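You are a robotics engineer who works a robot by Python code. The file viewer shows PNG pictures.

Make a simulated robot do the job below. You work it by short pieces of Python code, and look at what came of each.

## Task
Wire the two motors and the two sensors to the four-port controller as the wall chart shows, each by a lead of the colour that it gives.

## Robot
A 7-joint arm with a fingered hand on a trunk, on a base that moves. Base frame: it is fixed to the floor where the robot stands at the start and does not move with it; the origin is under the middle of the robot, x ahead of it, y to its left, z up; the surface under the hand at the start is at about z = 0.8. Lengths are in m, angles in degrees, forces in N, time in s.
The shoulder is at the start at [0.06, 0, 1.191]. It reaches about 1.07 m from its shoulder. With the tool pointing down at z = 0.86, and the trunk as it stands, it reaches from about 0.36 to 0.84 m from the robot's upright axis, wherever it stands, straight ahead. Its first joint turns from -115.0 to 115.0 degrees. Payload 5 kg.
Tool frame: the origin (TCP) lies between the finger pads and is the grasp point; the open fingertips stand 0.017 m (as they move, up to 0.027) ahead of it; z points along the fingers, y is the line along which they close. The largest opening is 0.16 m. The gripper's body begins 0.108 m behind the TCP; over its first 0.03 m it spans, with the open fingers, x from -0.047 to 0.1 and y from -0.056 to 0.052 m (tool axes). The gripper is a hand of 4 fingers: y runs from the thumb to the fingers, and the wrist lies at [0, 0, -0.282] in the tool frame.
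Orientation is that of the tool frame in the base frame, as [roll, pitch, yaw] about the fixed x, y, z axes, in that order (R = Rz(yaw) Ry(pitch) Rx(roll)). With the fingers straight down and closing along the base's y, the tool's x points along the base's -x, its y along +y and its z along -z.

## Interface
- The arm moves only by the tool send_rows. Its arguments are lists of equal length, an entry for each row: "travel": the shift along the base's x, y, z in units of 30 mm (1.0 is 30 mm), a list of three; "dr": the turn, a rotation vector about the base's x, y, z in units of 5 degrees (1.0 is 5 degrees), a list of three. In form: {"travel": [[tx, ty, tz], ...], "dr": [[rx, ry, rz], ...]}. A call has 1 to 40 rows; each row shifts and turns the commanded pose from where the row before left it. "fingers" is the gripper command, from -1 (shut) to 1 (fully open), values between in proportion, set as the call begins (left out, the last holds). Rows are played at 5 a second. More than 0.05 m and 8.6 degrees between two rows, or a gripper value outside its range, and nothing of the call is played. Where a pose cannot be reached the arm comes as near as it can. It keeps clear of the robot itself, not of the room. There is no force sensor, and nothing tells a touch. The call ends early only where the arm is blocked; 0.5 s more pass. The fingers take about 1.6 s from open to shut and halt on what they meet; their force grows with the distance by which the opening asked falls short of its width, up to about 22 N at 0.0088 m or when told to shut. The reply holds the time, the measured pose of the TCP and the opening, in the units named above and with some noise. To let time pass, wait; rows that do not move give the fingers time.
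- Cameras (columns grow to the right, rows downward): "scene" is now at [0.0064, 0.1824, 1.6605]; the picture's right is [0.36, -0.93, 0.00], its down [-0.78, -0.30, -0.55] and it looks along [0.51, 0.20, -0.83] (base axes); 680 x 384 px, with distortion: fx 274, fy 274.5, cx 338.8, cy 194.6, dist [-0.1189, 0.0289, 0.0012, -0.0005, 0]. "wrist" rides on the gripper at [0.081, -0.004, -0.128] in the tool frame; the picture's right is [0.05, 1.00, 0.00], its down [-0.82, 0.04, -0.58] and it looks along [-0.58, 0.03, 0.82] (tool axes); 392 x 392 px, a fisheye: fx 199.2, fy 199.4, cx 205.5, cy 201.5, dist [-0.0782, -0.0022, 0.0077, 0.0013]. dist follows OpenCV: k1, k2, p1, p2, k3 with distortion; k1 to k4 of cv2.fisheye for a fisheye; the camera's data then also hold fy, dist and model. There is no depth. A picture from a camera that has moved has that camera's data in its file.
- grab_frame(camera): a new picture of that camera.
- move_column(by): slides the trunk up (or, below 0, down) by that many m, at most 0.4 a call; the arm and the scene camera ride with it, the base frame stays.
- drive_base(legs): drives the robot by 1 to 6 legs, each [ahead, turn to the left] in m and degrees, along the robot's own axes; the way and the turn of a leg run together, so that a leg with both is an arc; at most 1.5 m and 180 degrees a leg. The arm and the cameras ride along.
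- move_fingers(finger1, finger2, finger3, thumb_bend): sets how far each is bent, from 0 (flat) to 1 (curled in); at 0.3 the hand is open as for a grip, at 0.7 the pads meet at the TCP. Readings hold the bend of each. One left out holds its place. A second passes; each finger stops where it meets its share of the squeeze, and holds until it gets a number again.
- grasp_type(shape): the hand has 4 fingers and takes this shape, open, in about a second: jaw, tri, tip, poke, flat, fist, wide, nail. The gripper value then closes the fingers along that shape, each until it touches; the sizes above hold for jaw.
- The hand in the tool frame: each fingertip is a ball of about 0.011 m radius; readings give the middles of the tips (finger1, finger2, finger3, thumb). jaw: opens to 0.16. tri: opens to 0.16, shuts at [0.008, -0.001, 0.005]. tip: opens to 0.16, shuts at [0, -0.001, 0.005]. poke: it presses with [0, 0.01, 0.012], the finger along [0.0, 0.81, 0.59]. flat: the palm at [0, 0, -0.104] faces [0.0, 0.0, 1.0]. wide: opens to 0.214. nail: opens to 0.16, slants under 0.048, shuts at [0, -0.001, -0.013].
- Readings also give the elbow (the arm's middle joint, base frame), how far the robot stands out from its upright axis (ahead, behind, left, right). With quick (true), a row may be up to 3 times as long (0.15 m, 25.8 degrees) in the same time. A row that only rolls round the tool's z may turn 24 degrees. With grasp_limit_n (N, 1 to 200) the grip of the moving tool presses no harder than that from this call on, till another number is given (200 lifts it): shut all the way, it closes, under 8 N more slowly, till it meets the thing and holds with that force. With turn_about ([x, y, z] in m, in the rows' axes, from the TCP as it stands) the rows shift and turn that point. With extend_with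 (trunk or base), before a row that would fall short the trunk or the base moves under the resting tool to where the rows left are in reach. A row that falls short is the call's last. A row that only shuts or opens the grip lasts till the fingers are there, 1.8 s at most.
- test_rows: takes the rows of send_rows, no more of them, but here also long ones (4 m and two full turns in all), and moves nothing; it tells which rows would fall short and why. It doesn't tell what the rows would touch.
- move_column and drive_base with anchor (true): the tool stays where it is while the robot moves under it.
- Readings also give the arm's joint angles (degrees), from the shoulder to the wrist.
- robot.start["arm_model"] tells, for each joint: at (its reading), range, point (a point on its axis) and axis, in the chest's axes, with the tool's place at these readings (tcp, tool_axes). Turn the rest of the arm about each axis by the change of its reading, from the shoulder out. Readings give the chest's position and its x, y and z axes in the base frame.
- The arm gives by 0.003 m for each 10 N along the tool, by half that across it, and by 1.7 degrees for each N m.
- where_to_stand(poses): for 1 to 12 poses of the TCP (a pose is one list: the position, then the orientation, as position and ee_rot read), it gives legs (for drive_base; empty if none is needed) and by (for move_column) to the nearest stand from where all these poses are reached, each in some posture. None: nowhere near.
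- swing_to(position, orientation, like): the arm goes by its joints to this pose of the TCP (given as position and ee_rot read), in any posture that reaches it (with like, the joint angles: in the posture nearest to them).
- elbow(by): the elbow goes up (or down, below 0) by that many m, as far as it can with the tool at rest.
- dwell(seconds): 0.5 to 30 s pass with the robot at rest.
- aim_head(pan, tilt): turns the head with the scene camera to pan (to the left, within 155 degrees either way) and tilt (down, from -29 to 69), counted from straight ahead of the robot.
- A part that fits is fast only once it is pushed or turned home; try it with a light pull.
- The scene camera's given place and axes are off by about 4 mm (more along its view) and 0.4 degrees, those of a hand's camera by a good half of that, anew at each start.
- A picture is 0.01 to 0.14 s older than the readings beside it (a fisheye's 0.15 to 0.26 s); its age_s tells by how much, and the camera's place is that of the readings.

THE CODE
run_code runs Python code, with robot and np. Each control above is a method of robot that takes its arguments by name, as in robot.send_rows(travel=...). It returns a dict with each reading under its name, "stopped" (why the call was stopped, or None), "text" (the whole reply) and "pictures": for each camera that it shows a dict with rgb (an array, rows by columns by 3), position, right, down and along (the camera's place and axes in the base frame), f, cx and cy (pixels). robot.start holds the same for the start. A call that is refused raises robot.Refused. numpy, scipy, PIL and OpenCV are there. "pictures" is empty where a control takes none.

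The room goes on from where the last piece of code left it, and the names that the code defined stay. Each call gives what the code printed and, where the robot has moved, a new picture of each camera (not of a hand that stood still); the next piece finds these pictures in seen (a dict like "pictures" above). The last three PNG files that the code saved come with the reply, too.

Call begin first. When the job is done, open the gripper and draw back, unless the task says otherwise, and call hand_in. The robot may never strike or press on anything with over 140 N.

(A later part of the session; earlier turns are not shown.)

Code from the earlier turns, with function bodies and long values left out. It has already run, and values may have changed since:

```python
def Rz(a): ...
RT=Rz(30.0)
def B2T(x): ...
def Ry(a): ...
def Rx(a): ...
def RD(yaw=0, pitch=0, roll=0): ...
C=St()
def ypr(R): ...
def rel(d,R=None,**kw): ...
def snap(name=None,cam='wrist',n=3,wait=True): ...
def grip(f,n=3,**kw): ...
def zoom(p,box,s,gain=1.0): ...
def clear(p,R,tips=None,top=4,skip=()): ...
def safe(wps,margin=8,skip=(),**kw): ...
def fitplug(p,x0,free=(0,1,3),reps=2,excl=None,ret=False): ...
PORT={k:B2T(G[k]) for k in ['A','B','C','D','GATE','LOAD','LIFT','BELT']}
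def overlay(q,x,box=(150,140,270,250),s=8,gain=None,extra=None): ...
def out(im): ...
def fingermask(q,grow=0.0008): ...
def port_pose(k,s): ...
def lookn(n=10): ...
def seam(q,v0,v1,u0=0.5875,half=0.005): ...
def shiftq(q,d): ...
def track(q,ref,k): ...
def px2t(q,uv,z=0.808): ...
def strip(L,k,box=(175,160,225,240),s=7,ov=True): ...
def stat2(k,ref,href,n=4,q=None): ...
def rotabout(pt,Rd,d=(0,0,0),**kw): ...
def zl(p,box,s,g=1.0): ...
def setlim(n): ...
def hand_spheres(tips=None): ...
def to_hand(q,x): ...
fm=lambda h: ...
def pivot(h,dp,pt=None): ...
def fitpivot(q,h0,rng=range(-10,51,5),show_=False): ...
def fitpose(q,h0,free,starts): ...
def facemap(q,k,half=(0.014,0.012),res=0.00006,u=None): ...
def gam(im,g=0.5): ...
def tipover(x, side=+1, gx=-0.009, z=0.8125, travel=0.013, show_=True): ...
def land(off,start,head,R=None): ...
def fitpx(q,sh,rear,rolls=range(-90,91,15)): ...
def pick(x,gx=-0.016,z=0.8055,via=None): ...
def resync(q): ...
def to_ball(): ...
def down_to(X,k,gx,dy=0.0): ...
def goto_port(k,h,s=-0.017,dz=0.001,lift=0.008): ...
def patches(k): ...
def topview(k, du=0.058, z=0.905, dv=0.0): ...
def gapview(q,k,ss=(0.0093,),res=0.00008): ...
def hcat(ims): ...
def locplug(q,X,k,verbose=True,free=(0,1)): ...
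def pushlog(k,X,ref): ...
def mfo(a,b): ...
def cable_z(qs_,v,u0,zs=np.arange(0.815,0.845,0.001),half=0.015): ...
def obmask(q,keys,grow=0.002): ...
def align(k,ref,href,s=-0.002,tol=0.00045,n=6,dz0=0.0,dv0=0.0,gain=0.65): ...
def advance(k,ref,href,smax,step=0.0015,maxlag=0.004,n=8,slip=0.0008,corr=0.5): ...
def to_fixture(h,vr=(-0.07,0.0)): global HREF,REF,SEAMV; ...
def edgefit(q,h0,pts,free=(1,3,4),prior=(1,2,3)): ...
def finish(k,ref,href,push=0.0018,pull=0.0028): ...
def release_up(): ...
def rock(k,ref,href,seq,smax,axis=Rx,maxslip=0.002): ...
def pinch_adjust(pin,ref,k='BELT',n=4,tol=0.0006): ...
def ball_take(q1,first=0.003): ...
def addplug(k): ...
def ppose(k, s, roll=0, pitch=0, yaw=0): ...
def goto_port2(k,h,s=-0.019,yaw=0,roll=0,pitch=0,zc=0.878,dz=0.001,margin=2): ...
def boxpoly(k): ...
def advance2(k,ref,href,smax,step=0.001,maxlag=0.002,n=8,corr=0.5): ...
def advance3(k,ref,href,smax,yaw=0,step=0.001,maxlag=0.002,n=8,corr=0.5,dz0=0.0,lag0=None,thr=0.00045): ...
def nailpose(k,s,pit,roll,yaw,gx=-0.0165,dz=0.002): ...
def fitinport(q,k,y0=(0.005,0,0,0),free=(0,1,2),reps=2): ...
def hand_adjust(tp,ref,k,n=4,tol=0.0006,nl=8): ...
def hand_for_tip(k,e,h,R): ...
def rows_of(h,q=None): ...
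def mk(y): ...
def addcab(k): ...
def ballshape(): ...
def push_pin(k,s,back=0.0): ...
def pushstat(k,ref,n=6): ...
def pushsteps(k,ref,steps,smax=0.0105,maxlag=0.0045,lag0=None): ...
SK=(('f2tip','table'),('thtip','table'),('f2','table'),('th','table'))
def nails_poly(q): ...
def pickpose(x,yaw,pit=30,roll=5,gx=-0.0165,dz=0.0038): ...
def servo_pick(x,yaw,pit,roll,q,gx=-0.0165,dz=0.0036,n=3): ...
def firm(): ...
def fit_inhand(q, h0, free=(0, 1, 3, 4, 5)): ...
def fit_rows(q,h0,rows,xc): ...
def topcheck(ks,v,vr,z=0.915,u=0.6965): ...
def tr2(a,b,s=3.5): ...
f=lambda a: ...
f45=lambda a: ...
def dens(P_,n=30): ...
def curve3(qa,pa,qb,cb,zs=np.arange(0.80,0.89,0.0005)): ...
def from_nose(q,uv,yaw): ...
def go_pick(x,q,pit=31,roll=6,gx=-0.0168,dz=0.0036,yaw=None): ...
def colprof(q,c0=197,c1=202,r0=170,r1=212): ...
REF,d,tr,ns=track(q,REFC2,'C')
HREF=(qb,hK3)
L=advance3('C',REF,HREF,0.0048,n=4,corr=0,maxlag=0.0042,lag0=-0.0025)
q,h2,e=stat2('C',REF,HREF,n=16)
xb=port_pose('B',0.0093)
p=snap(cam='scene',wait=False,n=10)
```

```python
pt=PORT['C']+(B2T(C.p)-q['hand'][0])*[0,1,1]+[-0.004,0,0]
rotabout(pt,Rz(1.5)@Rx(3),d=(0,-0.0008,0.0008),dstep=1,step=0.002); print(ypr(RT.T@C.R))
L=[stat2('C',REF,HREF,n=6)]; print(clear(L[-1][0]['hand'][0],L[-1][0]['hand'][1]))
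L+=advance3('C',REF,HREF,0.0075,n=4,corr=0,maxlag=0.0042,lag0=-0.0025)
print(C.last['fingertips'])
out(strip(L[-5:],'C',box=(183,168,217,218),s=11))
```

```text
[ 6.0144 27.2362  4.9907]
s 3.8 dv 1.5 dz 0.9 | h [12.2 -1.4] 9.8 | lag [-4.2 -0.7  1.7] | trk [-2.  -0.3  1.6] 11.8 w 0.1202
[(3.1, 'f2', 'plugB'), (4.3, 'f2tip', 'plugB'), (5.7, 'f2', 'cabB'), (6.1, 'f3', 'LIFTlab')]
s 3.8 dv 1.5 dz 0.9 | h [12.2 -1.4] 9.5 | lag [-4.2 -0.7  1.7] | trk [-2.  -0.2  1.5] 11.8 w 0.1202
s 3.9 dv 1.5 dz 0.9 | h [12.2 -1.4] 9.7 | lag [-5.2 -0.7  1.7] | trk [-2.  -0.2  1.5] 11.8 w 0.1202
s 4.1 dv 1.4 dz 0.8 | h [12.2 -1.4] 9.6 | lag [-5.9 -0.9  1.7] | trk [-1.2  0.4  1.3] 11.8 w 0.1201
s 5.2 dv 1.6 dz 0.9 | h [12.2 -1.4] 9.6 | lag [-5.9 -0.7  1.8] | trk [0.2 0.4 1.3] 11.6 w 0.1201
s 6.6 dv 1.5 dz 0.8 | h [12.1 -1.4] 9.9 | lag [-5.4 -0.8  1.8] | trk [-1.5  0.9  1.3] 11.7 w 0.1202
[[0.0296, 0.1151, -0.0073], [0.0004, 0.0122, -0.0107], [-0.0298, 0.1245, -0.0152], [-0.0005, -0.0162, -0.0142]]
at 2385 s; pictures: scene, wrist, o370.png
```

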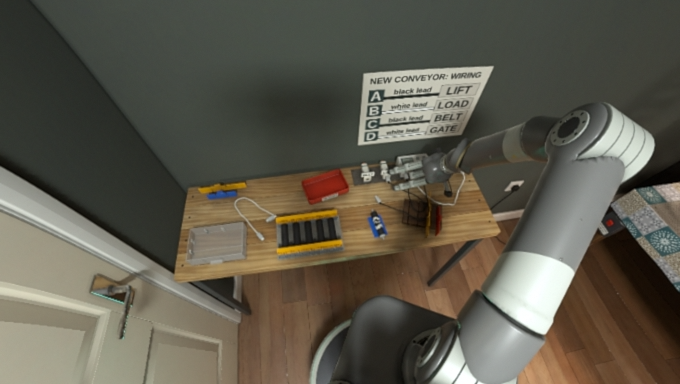

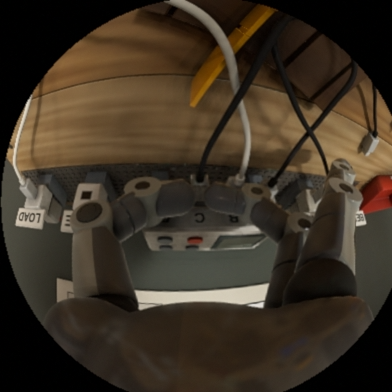

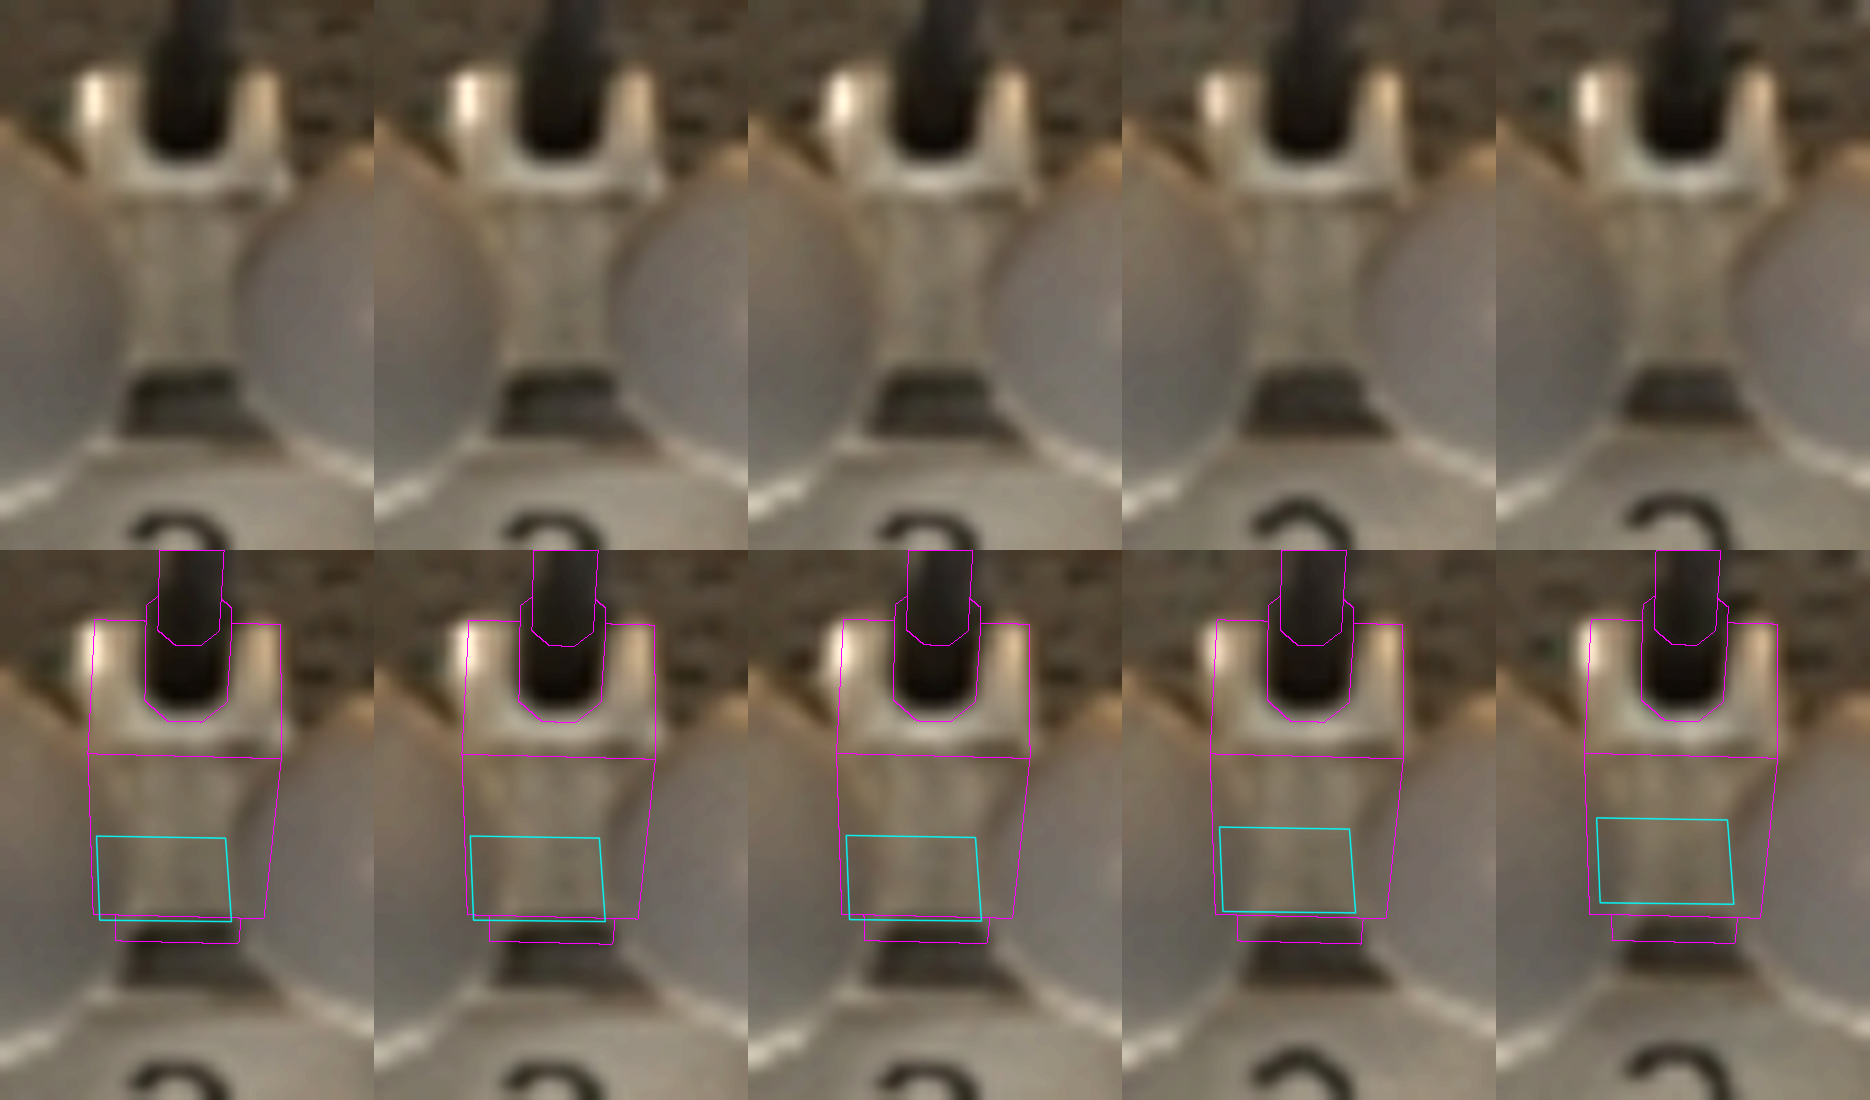

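```python
L=advance3('C',REF,HREF,0.0105,n=6,corr=0,maxlag=0.0045,lag0=-0.0025)
print(C.last['fingertips']); print(clear(L[-1][0]['hand'][0],L[-1][0]['hand'][1]))
out(strip(L[-5:],'C',box=(183,168,217,218),s=11))
```

```text
s 6.6 dv 1.5 dz 0.8 | h [12.2 -1.4] 9.8 | lag [-5.4 -0.8  1.8] | trk [-1.4  0.9  1.3] 11.7 w 0.1202
s 6.7 dv 1.4 dz 0.7 | h [12.2 -1.3] 10.0 | lag [-6.3 -1.   1.6] | trk [-1.5  0.9  1.4] 11.6 w 0.1201
s 7.2 dv -1.6 dz 0.5 | h [12.2 -1.4] 9.5 | lag [-6.8 -3.9  1.4] | trk [-1.1 -2.3  1.1] 11.0 w 0.1202
s 7.4 dv -1.6 dz 0.5 | h [12.3 -1.3] 9.5 | lag [-7.7 -4.   1.4] | trk [-1.1 -2.3  1.1] 10.8 w 0.1201
lag
[[0.0296, 0.1151, -0.0073], [0.0004, 0.0122, -0.0107], [-0.0298, 0.1245, -0.0152], [-0.0005, -0.0162, -0.0142]]
[(2.7, 'f2', 'plugB'), (2.9, 'f3', 'LIFTlab'), (6.1, 'f2tip', 'plugB'), (7.2, 'f2', 'cabB')]
at 2388 s; pictures: scene, wrist, o371.png
```

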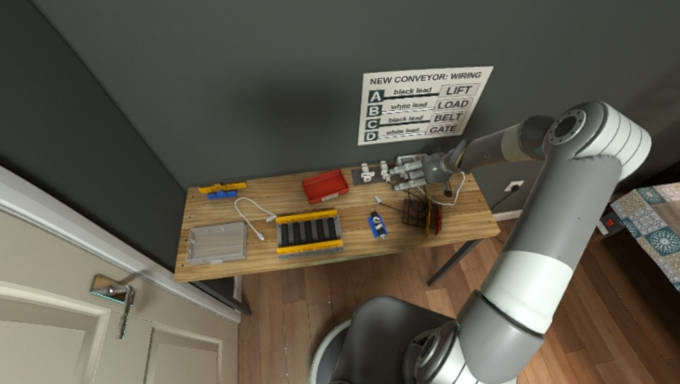

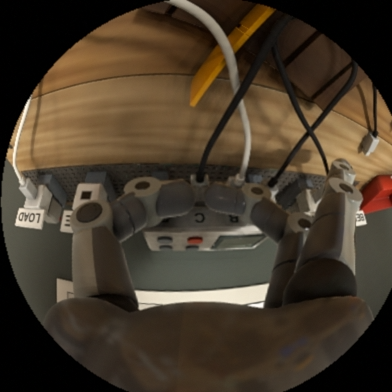

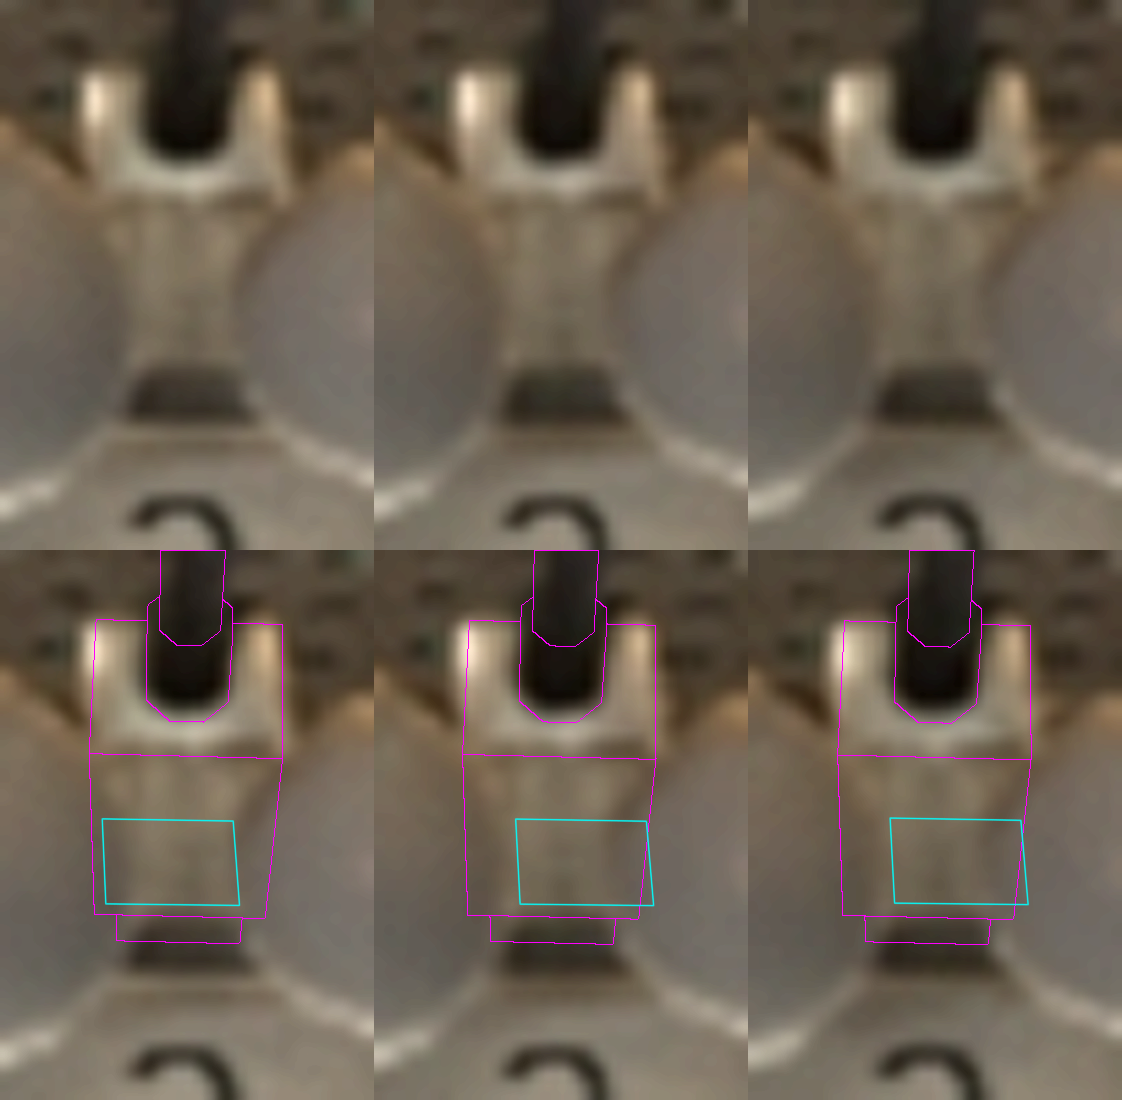

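```python
rel([-0.004,0,0],step=0.002,verbose=False); q=lookn(20); q0=q
q,d,tr,ns_=track(q,REF,'C'); print(d*1e3,tr)
print(seam(q,-0.32,-0.28))
a=overlay(q,port_pose('C',0.0093),box=(180,160,260,215),s=11); b=overlay(q,port_pose('B',0.0093),box=(180,160,260,215),s=11)
w=a.shape[1]//2
im=a[:,w:].copy(); m=(b[:,w:]==[255,0,255]).all(2); im[m]=(255,0,255)
out(hcat([a[:,:w],im]))
```

```text
[-1.0457 -2.19    0.9649] 10.791665759134794
(0.5887833455238229, 6.771253726296843e-05)
at 2389 s; pictures: scene, wrist, o372.png
```

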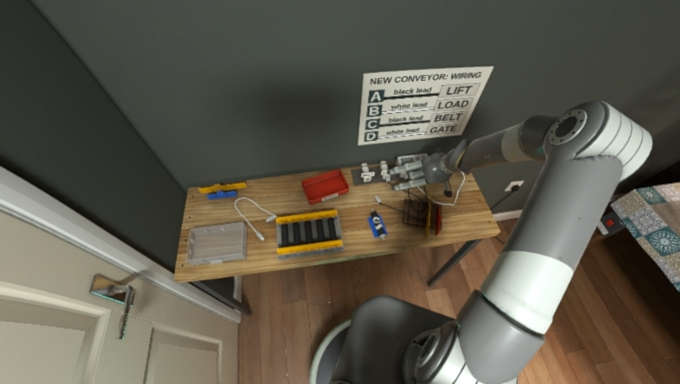

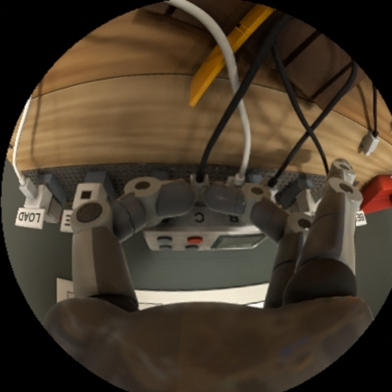

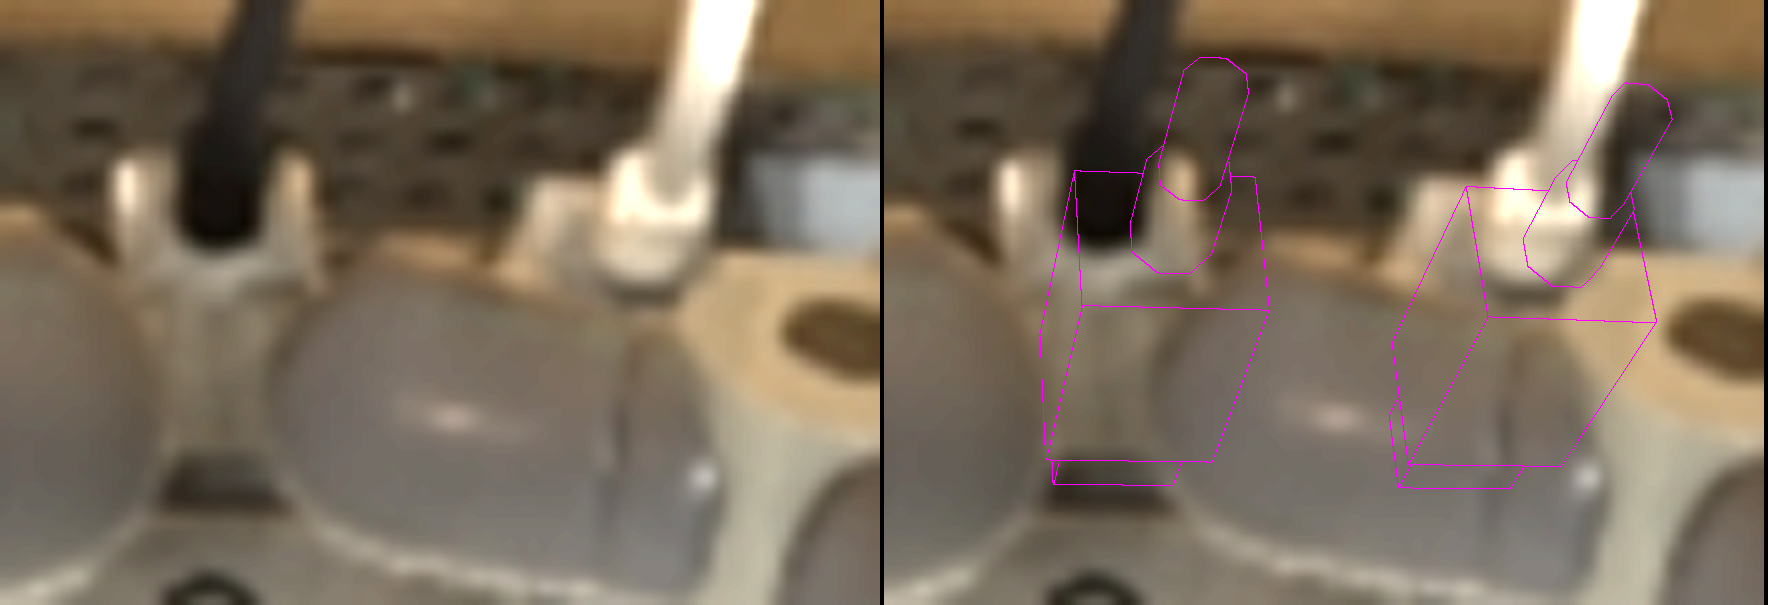

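```python
qq=shiftq(q0,np.array([-0.0011,0.0009,0.0012])); P0,R0_=qq['hand']; print(P0,ypr(R0_),clear(P0,R0_))
t=np.array(C.last['fingertips']); pin=P0+R0_@((t[1]+t[3])/2*[1,1,0]+[0,0,-0.003])
pin=np.array([PORT['C'][0]+0.0067-0.0093-0.0168,PORT['C'][1]-0.001,0.8361]); print(pin)
for nm,Rd in [('0',np.eye(3)),('roll+2',Rx(2)),('roll+4',Rx(4)),('yaw+2',Rz(2)),('pit+4',Ry(-4)),('pit-4',Ry(4)),('pit-8',Ry(8))]:
    print(nm,np.round(ypr(Rd@R0_),1),[clear(pin+Rd@(P0-pin)+[du,0,0],Rd@R0_,top=2) for du in (0,0.0026)])
```

```text
[ 0.6616 -0.2504  0.839 ] [ 6.0805 27.2275  5.1114] [(1.7, 'f2', 'plugB'), (2.9, 'f3', 'LIFTlab'), (3.4, 'f2tip', 'plugB'), (5.7, 'f2', 'cabB')]
[ 0.6589 -0.2518  0.8361]
0 [ 6.1 27.2  5.1] [[(1.7, 'f2', 'plugB'), (2.9, 'f3', 'LIFTlab')], [(0.5, 'f3', 'LIFTlab'), (1.2, 'f2', 'plugB')]]
roll+2 [ 6.1 27.4  7.1] [[(2.4, 'f2', 'plugB'), (4.0, 'f2tip', 'plugB')], [(2.0, 'f2', 'plugB'), (3.2, 'f3', 'LIFTlab')]]
roll+4 [ 6.1 27.7  9.1] [[(3.2, 'f2', 'plugB'), (4.6, 'f2tip', 'plugB')], [(2.8, 'f2', 'plugB'), (4.6, 'f2tip', 'plugB')]]
yaw+2 [ 8.1 27.2  5.1] [[(1.9, 'f2', 'plugB'), (3.5, 'f2tip', 'plugB')], [(1.3, 'f2', 'plugB'), (3.4, 'f2tip', 'plugB')]]
pit+4 [ 6.4 31.2  4.7] [[(1.6, 'f2', 'plugB'), (3.3, 'f2tip', 'plugB')], [(0.9, 'f2', 'plugB'), (3.2, 'f2tip', 'plugB')]]
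pit-4 [ 5.7 23.2  5.5] [[(-0.0, 'f3', 'LIFTlab'), (1.7, 'f2', 'plugB')], [(-2.3, 'f3', 'LIFTlab'), (1.5, 'f2', 'plugB')]]
pit-8 [ 5.3 19.2  5.9] [[(-2.9, 'f3', 'LIFTlab'), (1.8, 'f2', 'plugB')], [(-5.1, 'f3', 'LIFTlab'), (1.8, 'f2', 'plugB')]]
at 2389 s; pictures: none, as the robot has not moved
```

```python
REF2=qq; HREF2=(qq,L[-1][1])
pt=np.array([pin[0],pin[1],0.8361])+(B2T(C.p)-P0)*[0,1,1]+[0,0,0.0008]
rotabout(pt,Rx(3),dstep=1,step=0.002); print(ypr(RT.T@C.R))
L=advance3('C',REF2,HREF2,0.0105,n=6,corr=0,maxlag=0.0045,lag0=-0.0025)
print(C.last['fingertips']); print(clear(L[-1][0]['hand'][0],L[-1][0]['hand'][1]))
out(strip(L[-5:],'C',box=(183,168,217,222),s=11))
```

```text
[ 6.0502 27.5534  7.9741]
s 6.8 dv -0.3 dz 1.5 | h [12.2 -1.1] 5.1 | lag [-4.2 -2.8  2.1] | trk [-1.3 -2.4  2.4] 8.7 w 0.12
s 7.1 dv -0.3 dz 1.2 | h [12.2 -1.1] 6.1 | lag [-5.  -2.8  1.8] | trk [-1.2 -2.4  2.2] 8.9 w 0.12
s 7.2 dv -0.2 dz 1.2 | h [12.2 -1.1] 5.3 | lag [-5.9 -2.7  1.8] | trk [-1.2 -2.4  2.2] 8.7 w 0.1198
s 7.5 dv 0.4 dz 1.4 | h [12.3 -1.1] 4.3 | lag [-6.5 -2.1  2.1] | trk [-0.6 -1.1  0.9] 7.7 w 0.1201
s 7.8 dv 0.3 dz 1.2 | h [12.3 -1. ] 5.4 | lag [-7.3 -2.3  1.9] | trk [-0.5 -1.2  0.9] 7.9 w 0.1198
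lag
[[0.0296, 0.1151, -0.0073], [-0.0008, 0.013, -0.0107], [-0.0298, 0.1245, -0.0152], [-0.0005, -0.0162, -0.0142]]
[(3.6, 'f2', 'plugB'), (5.4, 'f2tip', 'plugB'), (6.2, 'f3', 'LIFTlab'), (8.0, 'f2', 'cabB')]
at 2394 s; pictures: scene, wrist, o373.png
```

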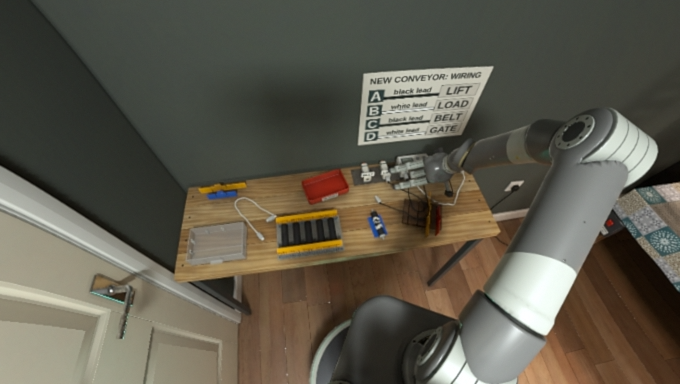

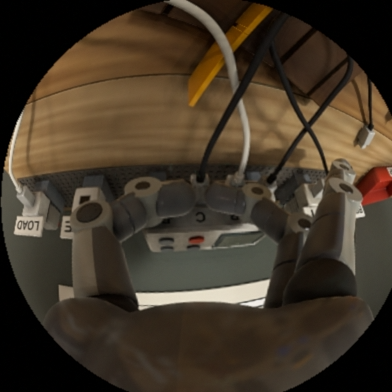

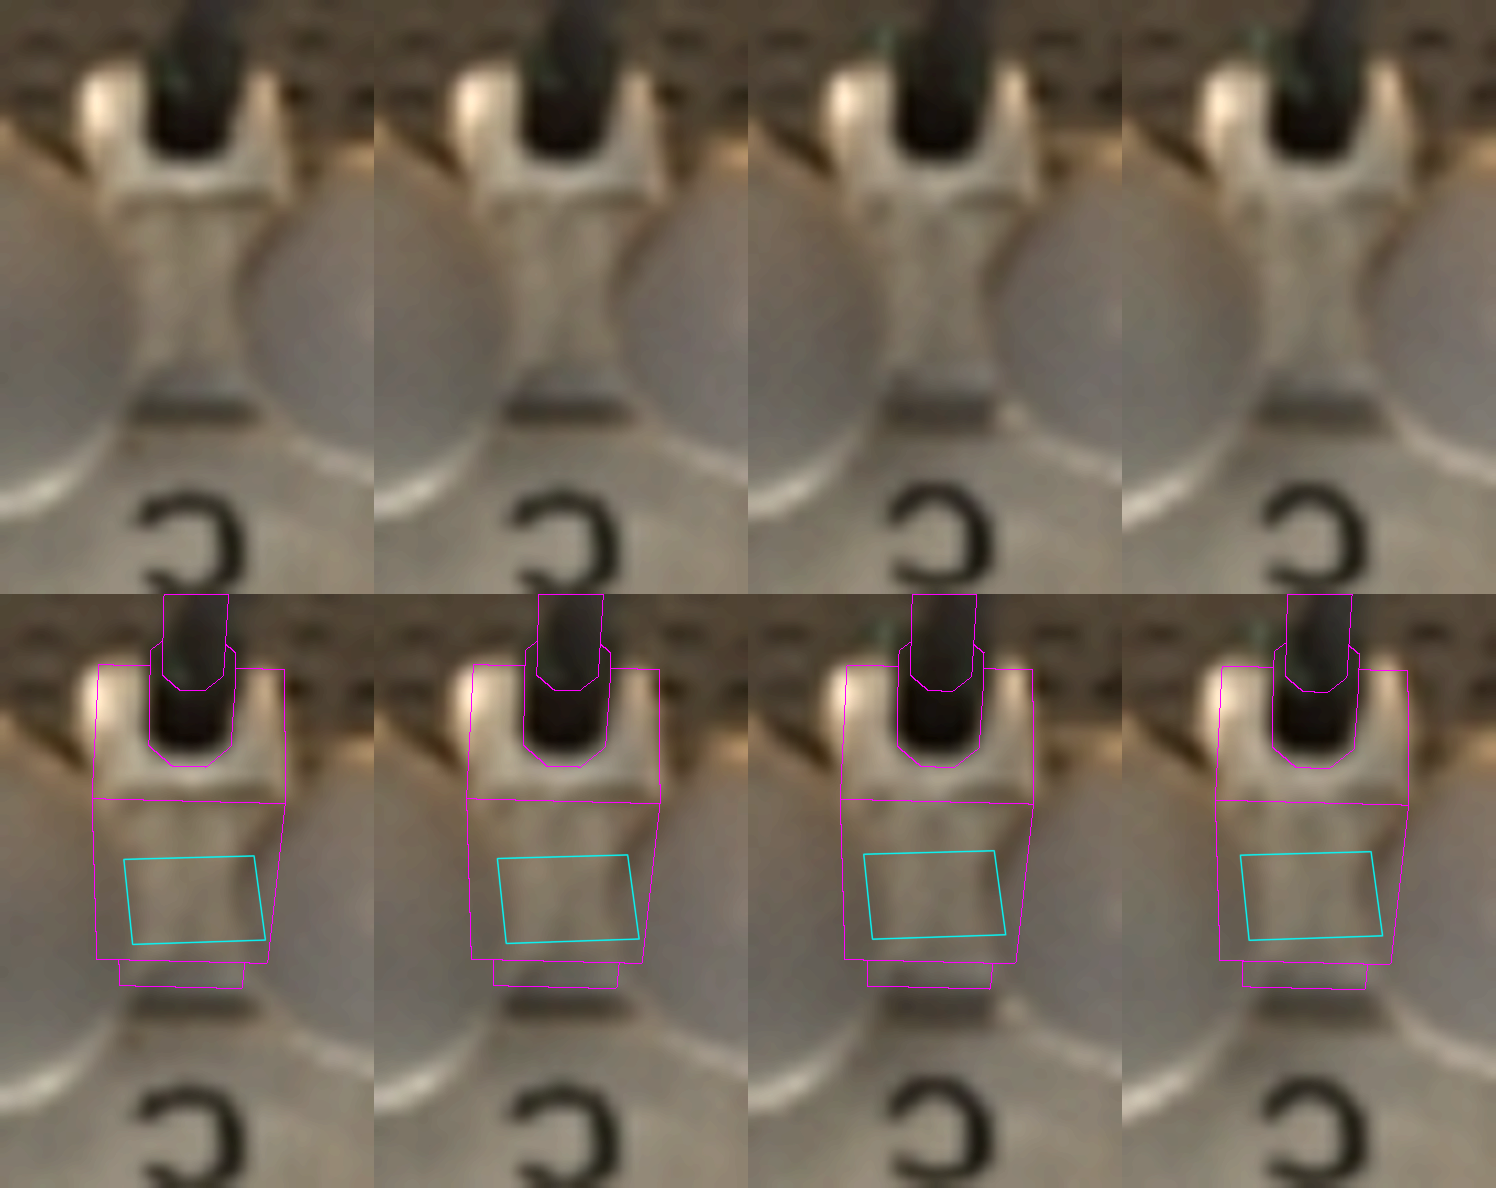

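```python
rel([-0.005,-0.001,0.001],step=0.002,verbose=False); q,h2,e=stat2('C',REF2,HREF2)
grip(-0.87,5)
safe([(B2T(C.p)+[-0.004,-0.001,0.012],None,0.003),(B2T(C.p)+[-0.01,0,0.05],None,0.008)],margin=0.5)
grip(-0.79,3)
qt=topcheck(['A','B','C'],-0.2368,(-0.32,-0.28))
```

```text
s 7.3 dv -0.3 dz 1.9 | h [12.2 -1.1] 5.5 | lag [-2.7 -1.9  1.5] | trk [-1.4 -1.3  1.8] 8.1 w 0.1198
f -0.87 w 0.0106 bend [0.01, 0.72, 0.01, 0.58] tips [[0.0304, 0.1252, -0.0154], [0.0004, 0.0161, -0.0109], [-0.0298, 0.1245, -0.0152], [-0.0002, -0.0175, -0.0138]] 
clear [(6.8, 'f2tip', 'plugB'), (7.7, 'th', 'ctrl')]
t 2399.7 uvz [ 0.6533 -0.2491  0.8876] ypr [ 6.2 27.8  8.2] cmd [ 0.6543 -0.2509  0.8883] w 0.0106 J [20.3, 48.0, 26.5, 102.8, 11.4, 18.7, -148.5] stop None
f -0.79 w 0.0153 bend [0.01, 0.71, 0.01, 0.57] tips [[0.0304, 0.1252, -0.0154], [-0.0003, 0.0191, -0.0124], [-0.0298, 0.1245, -0.0152], [0.0003, -0.0217, -0.0141]] 
clear [(20.5, 'wrist', 'wall'), (25.3, 'thtip', 'ctrl')]
t 2402.5 uvz [ 0.6963 -0.2388  0.9142] ypr [0.4 0.2 0.4] cmd [ 0.6965 -0.2368  0.915 ] w 0.0153 J [-14.4, 53.5, -4.3, 72.4, -12.3, 63.5, -128.7] stop None
A 8.4 [ 0.6777 -0.1936  0.8361  1.7211  0.      0.    ] 8.917672438843194
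B 7.9 [ 0.6771 -0.2227  0.8361  0.9829  0.      0.    ] 6.529183051116302
C 8.5 [ 0.6776 -0.2512  0.8361  0.4425  0.      0.    ] 9.41757473760108
(0.5889791573726852, 0.00010509861269198809)
at 2403 s; pictures: scene, wrist, o374.png, o375.png
```

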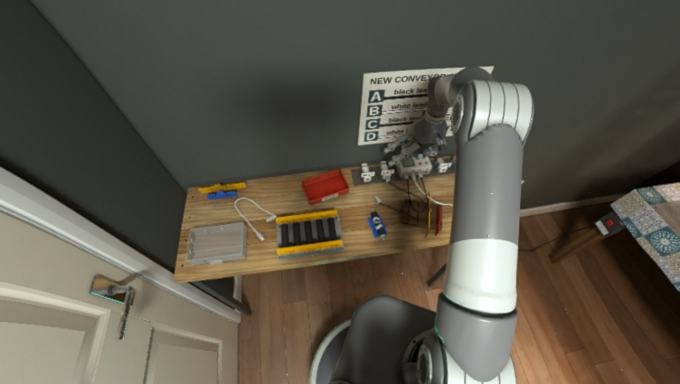

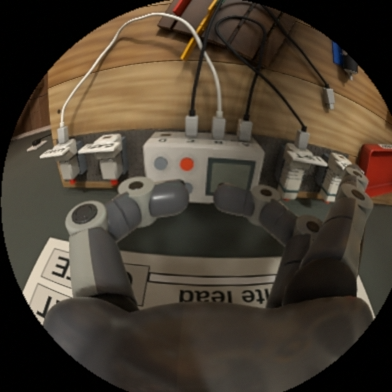

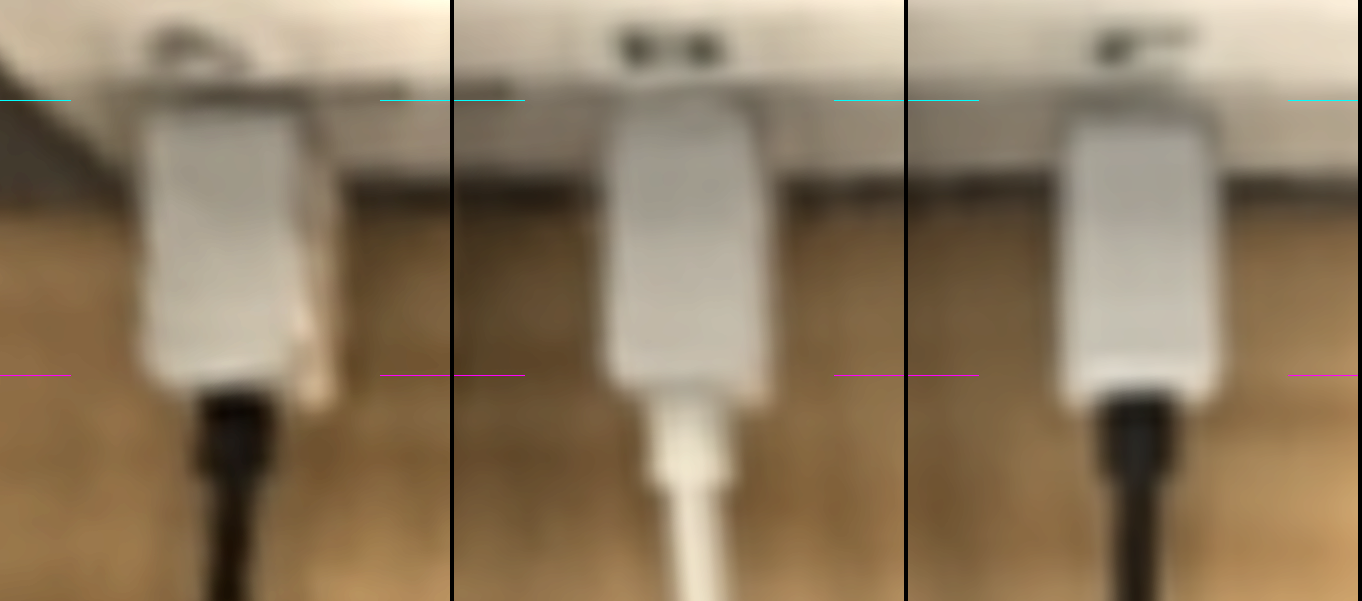

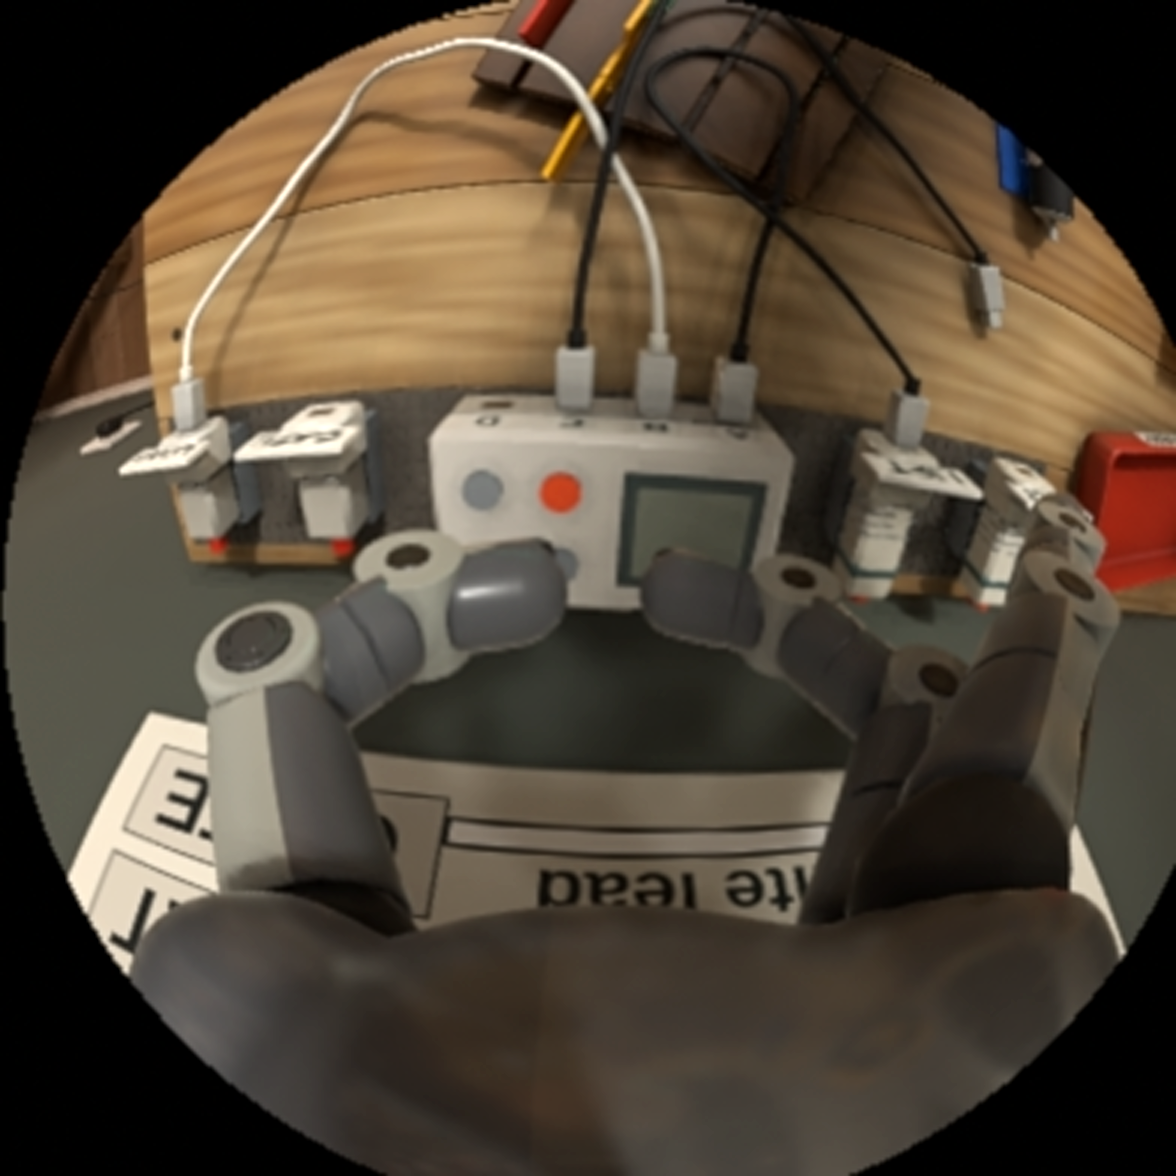

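```python
addplug('C'); addcab('C')
a=px2t(qt,[993/3,322/3],0.806); b=px2t(qt,[984/3,267/3],0.808); print(a,b,np.degrees(np.arctan2(*(a-b)[1::-1])))
print(SK)
safe([([0.66,-0.20,0.95],RD(0,5,0),0.012),([0.635,-0.06,0.92],RD(10,12,3),0.012),([0.63,-0.06,0.885],RD(10,12,3),0.008)],margin=6)
q=lookn(12)
out(zoom(q,(130,60,280,210),7,1.3))
```

```text
[ 0.616  -0.0635  0.806 ] [ 0.5903 -0.0751  0.808 ] 24.209692185784952
(('f2tip', 'table'), ('thtip', 'table'), ('f2', 'table'), ('th', 'table'))
clear [(29.2, 'wrist', 'wall'), (33.4, 'body', 'wall')]
t 2408.2 uvz [ 0.6294 -0.0584  0.8846] ypr [10.3 12.   3.2] cmd [ 0.63  -0.06   0.885] w 0.0153 J [-19.5, 39.9, 5.6, 107.2, 1.0, 26.1, -119.8] stop None
at 2409 s; pictures: scene, wrist, o376.png
```

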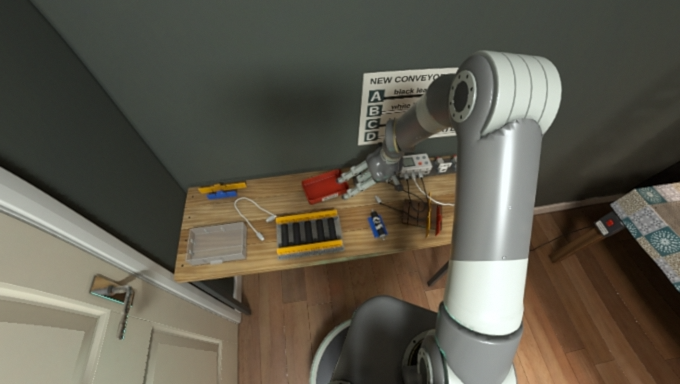

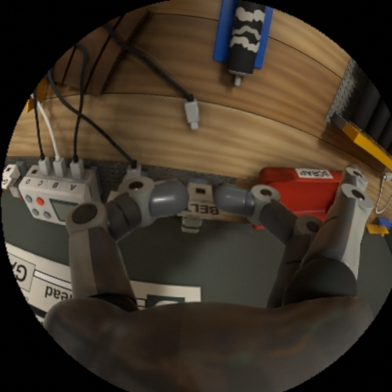

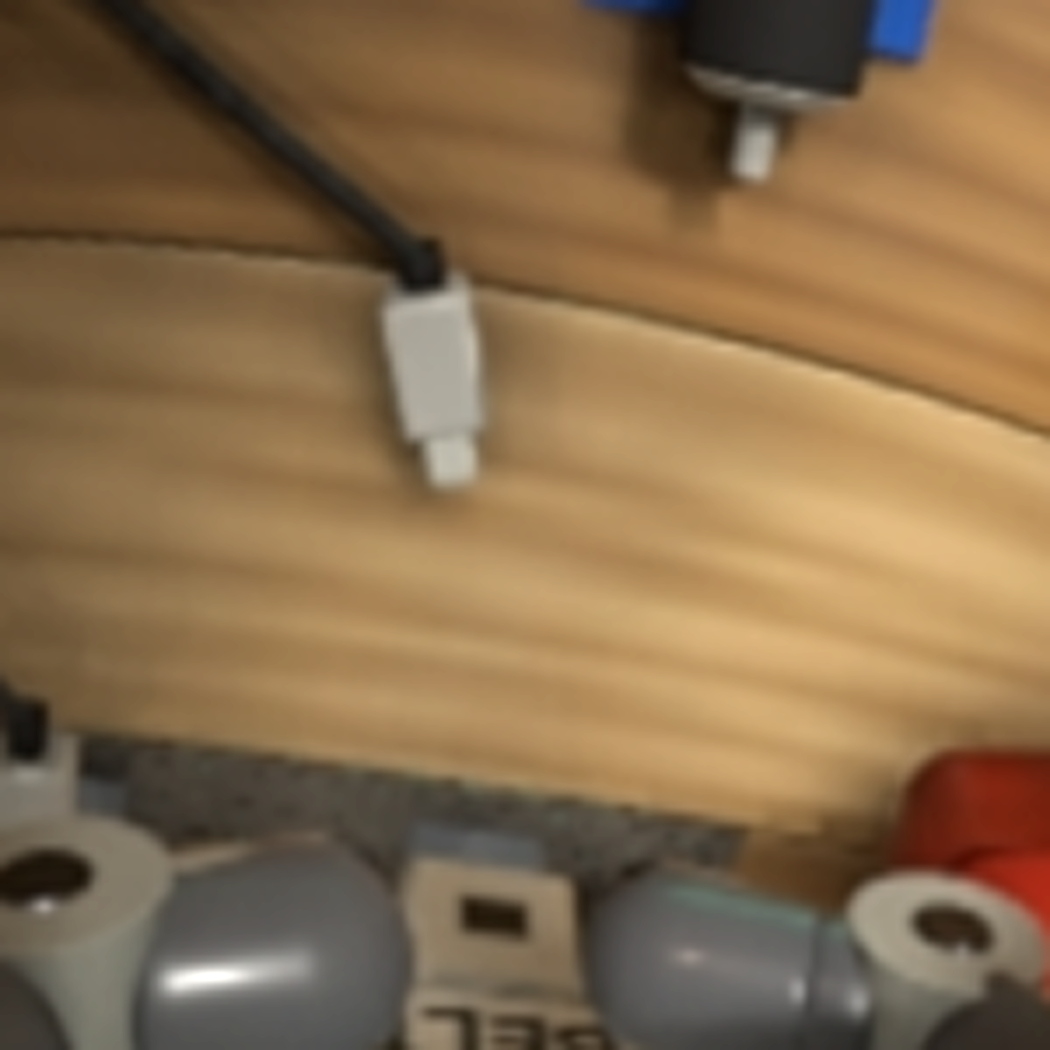

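```python
x=fitpx(q,[130+445/7,60+437/7],[130+428/7,60+305/7],rolls=(0,-90,-20,20)); print(x)
out(overlay(q,x,box=(170,85,215,140),s=14))
for pit,roll in((31,6),(31,8),(33,6),(29,6)):
    p,R=pickpose(x,x[3],pit,roll); print(pit,roll,p,clear(p,R,skip=SK))
```

```text
8.3 [  0.6093  -0.0686   0.8065  20.826    0.     -90.    ]
9.6 [ 0.6097 -0.0682  0.8056 20.8465  0.      0.    ]
10.6 [  0.6093  -0.0695   0.8074  20.5371   0.     -20.    ]
[  0.6093  -0.0686   0.8065  20.826    0.     -90.    ]
31 6 [ 0.5936 -0.0737  0.8094] [(-2.0, 'f2', 'roller'), (10.0, 'f1', 'table'), (14.8, 'f1', 'roller'), (16.5, 'f2tip', 'roller')]
31 8 [ 0.5936 -0.0737  0.8094] [(-1.0, 'f2', 'roller'), (14.4, 'f1', 'table'), (16.1, 'f1', 'roller'), (16.8, 'f2tip', 'roller')]
33 6 [ 0.5936 -0.0737  0.8094] [(-3.0, 'f2', 'roller'), (8.9, 'f1', 'table'), (13.2, 'f1', 'roller'), (16.2, 'f2tip', 'roller')]
29 6 [ 0.5936 -0.0737  0.8094] [(-0.9, 'f2', 'roller'), (11.2, 'f1', 'table'), (16.3, 'f1', 'roller'), (16.8, 'f2tip', 'roller')]
at 2409 s; pictures: o377.png
```

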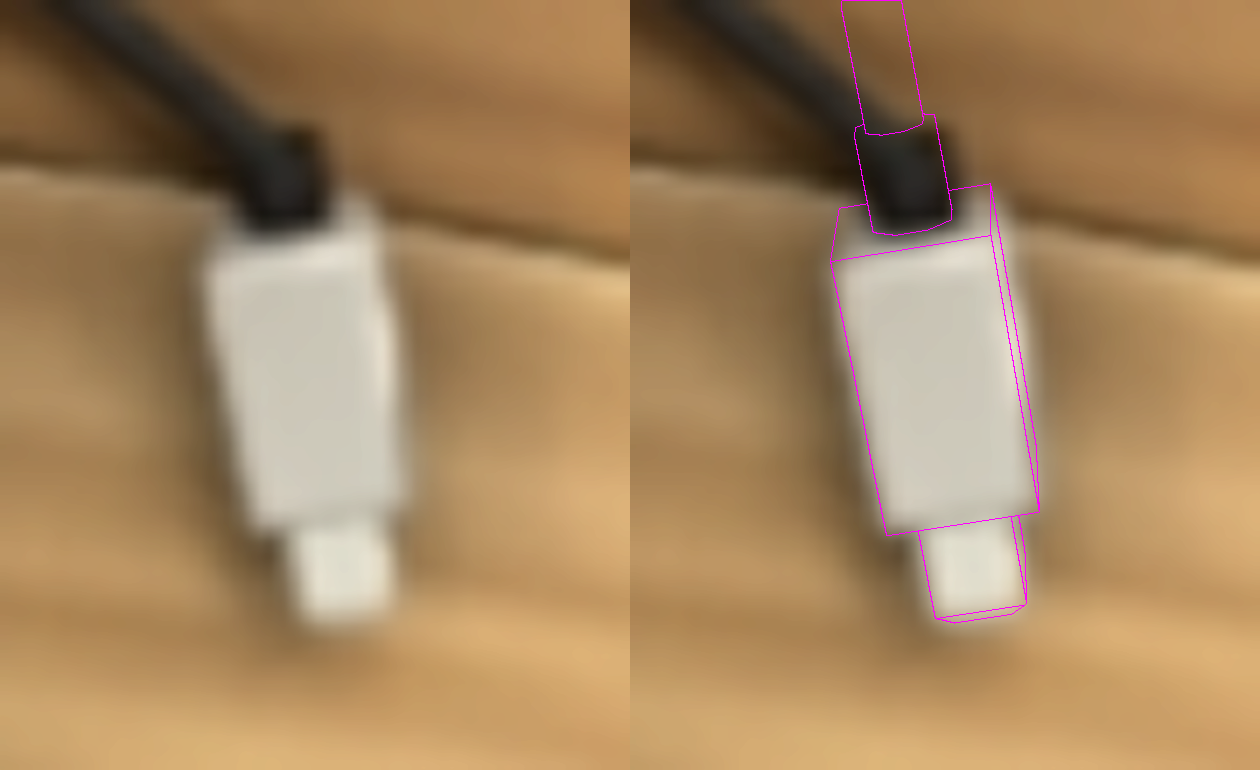

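```python
grip(-0.72,4)
safe([([0.60,-0.075,0.85],RD(x[3],0,0),0.008)],margin=6)
q=lookn(8); x,rms,fv=fitplug(q,x,free=(0,1,3),excl=fingermask(q)); print(x,rms)
q2=tipover(x,side=-1)
```

```text
f -0.72 w 0.0206 bend [0.01, 0.7, 0.01, 0.55] tips [[0.0304, 0.1252, -0.0154], [0.0002, 0.0224, -0.011], [-0.0298, 0.1245, -0.0152], [0.0, -0.0233, -0.0138]] 
clear [(24.4, 'th', 'cabLIFT'), (26.3, 'f3', 'conv')]
t 2411.7 uvz [ 0.5984 -0.0747  0.8488] ypr [21.1  0.2  0.5] cmd [ 0.6   -0.075  0.85 ] w 0.0206 J [-24.6, 45.1, 0.7, 102.0, -9.7, 38.2, -126.0] stop None
[  0.6087  -0.0699   0.8065  20.6426   0.     -90.    ] 8.460268396671712
Traceback (most recent call last):
  File "code377", line 4, in <module>
    q2=tipover(x,side=-1)
  File "code116", line 7, in tipover
    safe([(p0+[0,0,0.02],R,0.006),(p0+[0,0,0.004],R,0.005)],margin=2); q=look(); dz=q['hand'][0][2]-B2T(C.p)[2]
    ~~~~^^^^^^^^^^^^^^^^^^^^^^^^^^^^^^^^^^^^^^^^^^^^^^^^^^^^^^^^^^^^^
  File "code20", line 52, in safe
    if c[0][0]<margin: raise Exception('too close %s'%c)
                       ^^^^^^^^^^^^^^^^^^^^^^^^^^^^^^^^^
Exception: too close [(0.6, 'th', 'cabLIFT'), (13.8, 'f2tip', 'table'), (14.6, 'thtip', 'table')]
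at 2413 s; pictures: scene, wrist
```

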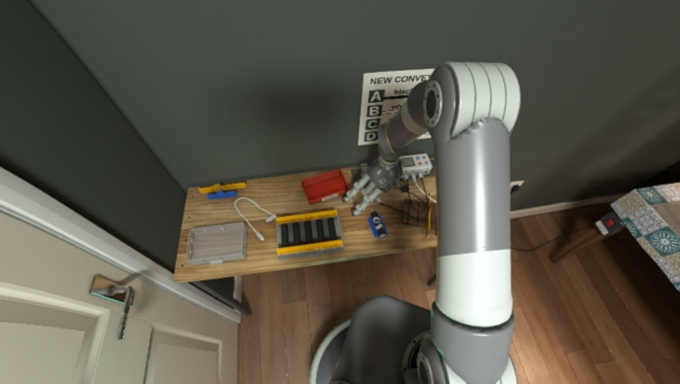

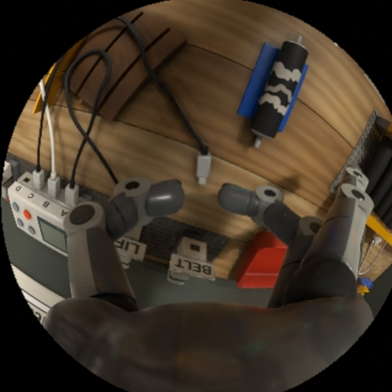

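```python
def tip_plan(x,R,side=-1,gx=-0.009,zn=0.8102,travel=0.013):
    t=np.array(C.last['fingertips']); yv=Rz(x[3])@[0,1,0]
    nl=t[3]+[0,0.008,0.0155] if side>0 else t[1]+[0,-0.0065,0.0135]
    g=np.r_[x[:2],zn]+Rz(x[3])@[gx,0,0]
    p0=g-side*yv*0.0095-R@nl; return p0,p0+yv*side*(0.004+travel)
for ang in [(20,15,0),(10,15,0),(10,20,0),(5,15,0),(12,20,3),(0,10,0)]:
    R=RD(*ang); p0,p1=tip_plan(x,R); print(ang,clear(p0,R,top=3),clear(p1,R,top=3))
```

```text
(20, 15, 0) [(7.7, 'th', 'cabLIFT'), (9.2, 'f2tip', 'table'), (9.7, 'f1', 'table')] [(7.0, 'th', 'cabLIFT'), (8.8, 'f1', 'roller'), (9.2, 'f2tip', 'table')]
(10, 15, 0) [(9.2, 'f2tip', 'table'), (9.7, 'f1', 'table'), (10.0, 'thtip', 'table')] [(9.2, 'f2tip', 'table'), (9.7, 'f1', 'table'), (10.0, 'thtip', 'table')]
(10, 20, 0) [(6.7, 'f1', 'table'), (9.2, 'f2tip', 'table'), (10.0, 'thtip', 'table')] [(6.7, 'f1', 'table'), (9.2, 'f2tip', 'table'), (10.0, 'thtip', 'table')]
(5, 15, 0) [(9.2, 'f2tip', 'table'), (9.7, 'f1', 'table'), (10.0, 'thtip', 'table')] [(9.2, 'f2tip', 'table'), (9.7, 'f1', 'table'), (10.0, 'thtip', 'table')]
(12, 20, 3) [(8.4, 'thtip', 'table'), (9.2, 'f2tip', 'table'), (12.4, 'f1', 'table')] [(8.4, 'thtip', 'table'), (9.2, 'f2tip', 'table'), (12.4, 'f1', 'table')]
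(0, 10, 0) [(9.2, 'f2tip', 'table'), (10.0, 'thtip', 'table'), (12.4, 'f3', 'trayN')] [(9.2, 'f2tip', 'table'), (10.0, 'thtip', 'table'), (10.1, 'f3', 'trayN')]
at 2413 s; pictures: none, as the robot has not moved
```

```python
def tipover2(x,R,side=-1,**kw):
    p0,p1=tip_plan(x,R,side,**kw)
    safe([(p0+[0,0,0.025],R,0.006),(p0+[0,0,0.007],R,0.005)],margin=3); q=lookn(4)
    rel((p0-q['hand'][0]),step=0.003,verbose=False); q0=lookn(4); e=p0-q0['hand'][0]; print('e',np.round(e*1e3,1))
    if abs(e[2])>0.0006: rel([0,0,e[2]],step=0.003,verbose=False); q0=lookn(4); print('e',np.round((p0-q0['hand'][0])*1e3,1))
    rel((p1-p0)*0.55,step=0.002,verbose=False); qa=lookn(4)
    rel((p1-p0)*0.45,step=0.002,verbose=False); q1=lookn(4)
    d=(p1-p0)/np.linalg.norm(p1-p0)
    rel(-d*0.006+[0,0,0.003],step=0.004,verbose=False); rel([0,0,0.022],step=0.006,verbose=False); q2=lookn(10)
    out(np.hstack([zoom(k,(165,145,240,225),6,1.2) for k in(q0,qa,q1,q2)]))
    return q2
q2=tipover2(x,RD(14,15,1))
```

```text
clear [(14.2, 'th', 'cabLIFT'), (16.2, 'f2tip', 'table')]
t 2414.7 uvz [ 0.6003 -0.0806  0.818 ] ypr [14.5 15.3  1.2] cmd [ 0.6004 -0.0798  0.8194] w 0.0206 J [-12.8, 45.4, 9.8, 113.4, 2.1, 9.5, -122.2] stop None
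e [ 0.1 -1.1  1.2]
e [-0.1 -0.4 -0.3]
at 2423 s; pictures: scene, wrist, o378.png
```

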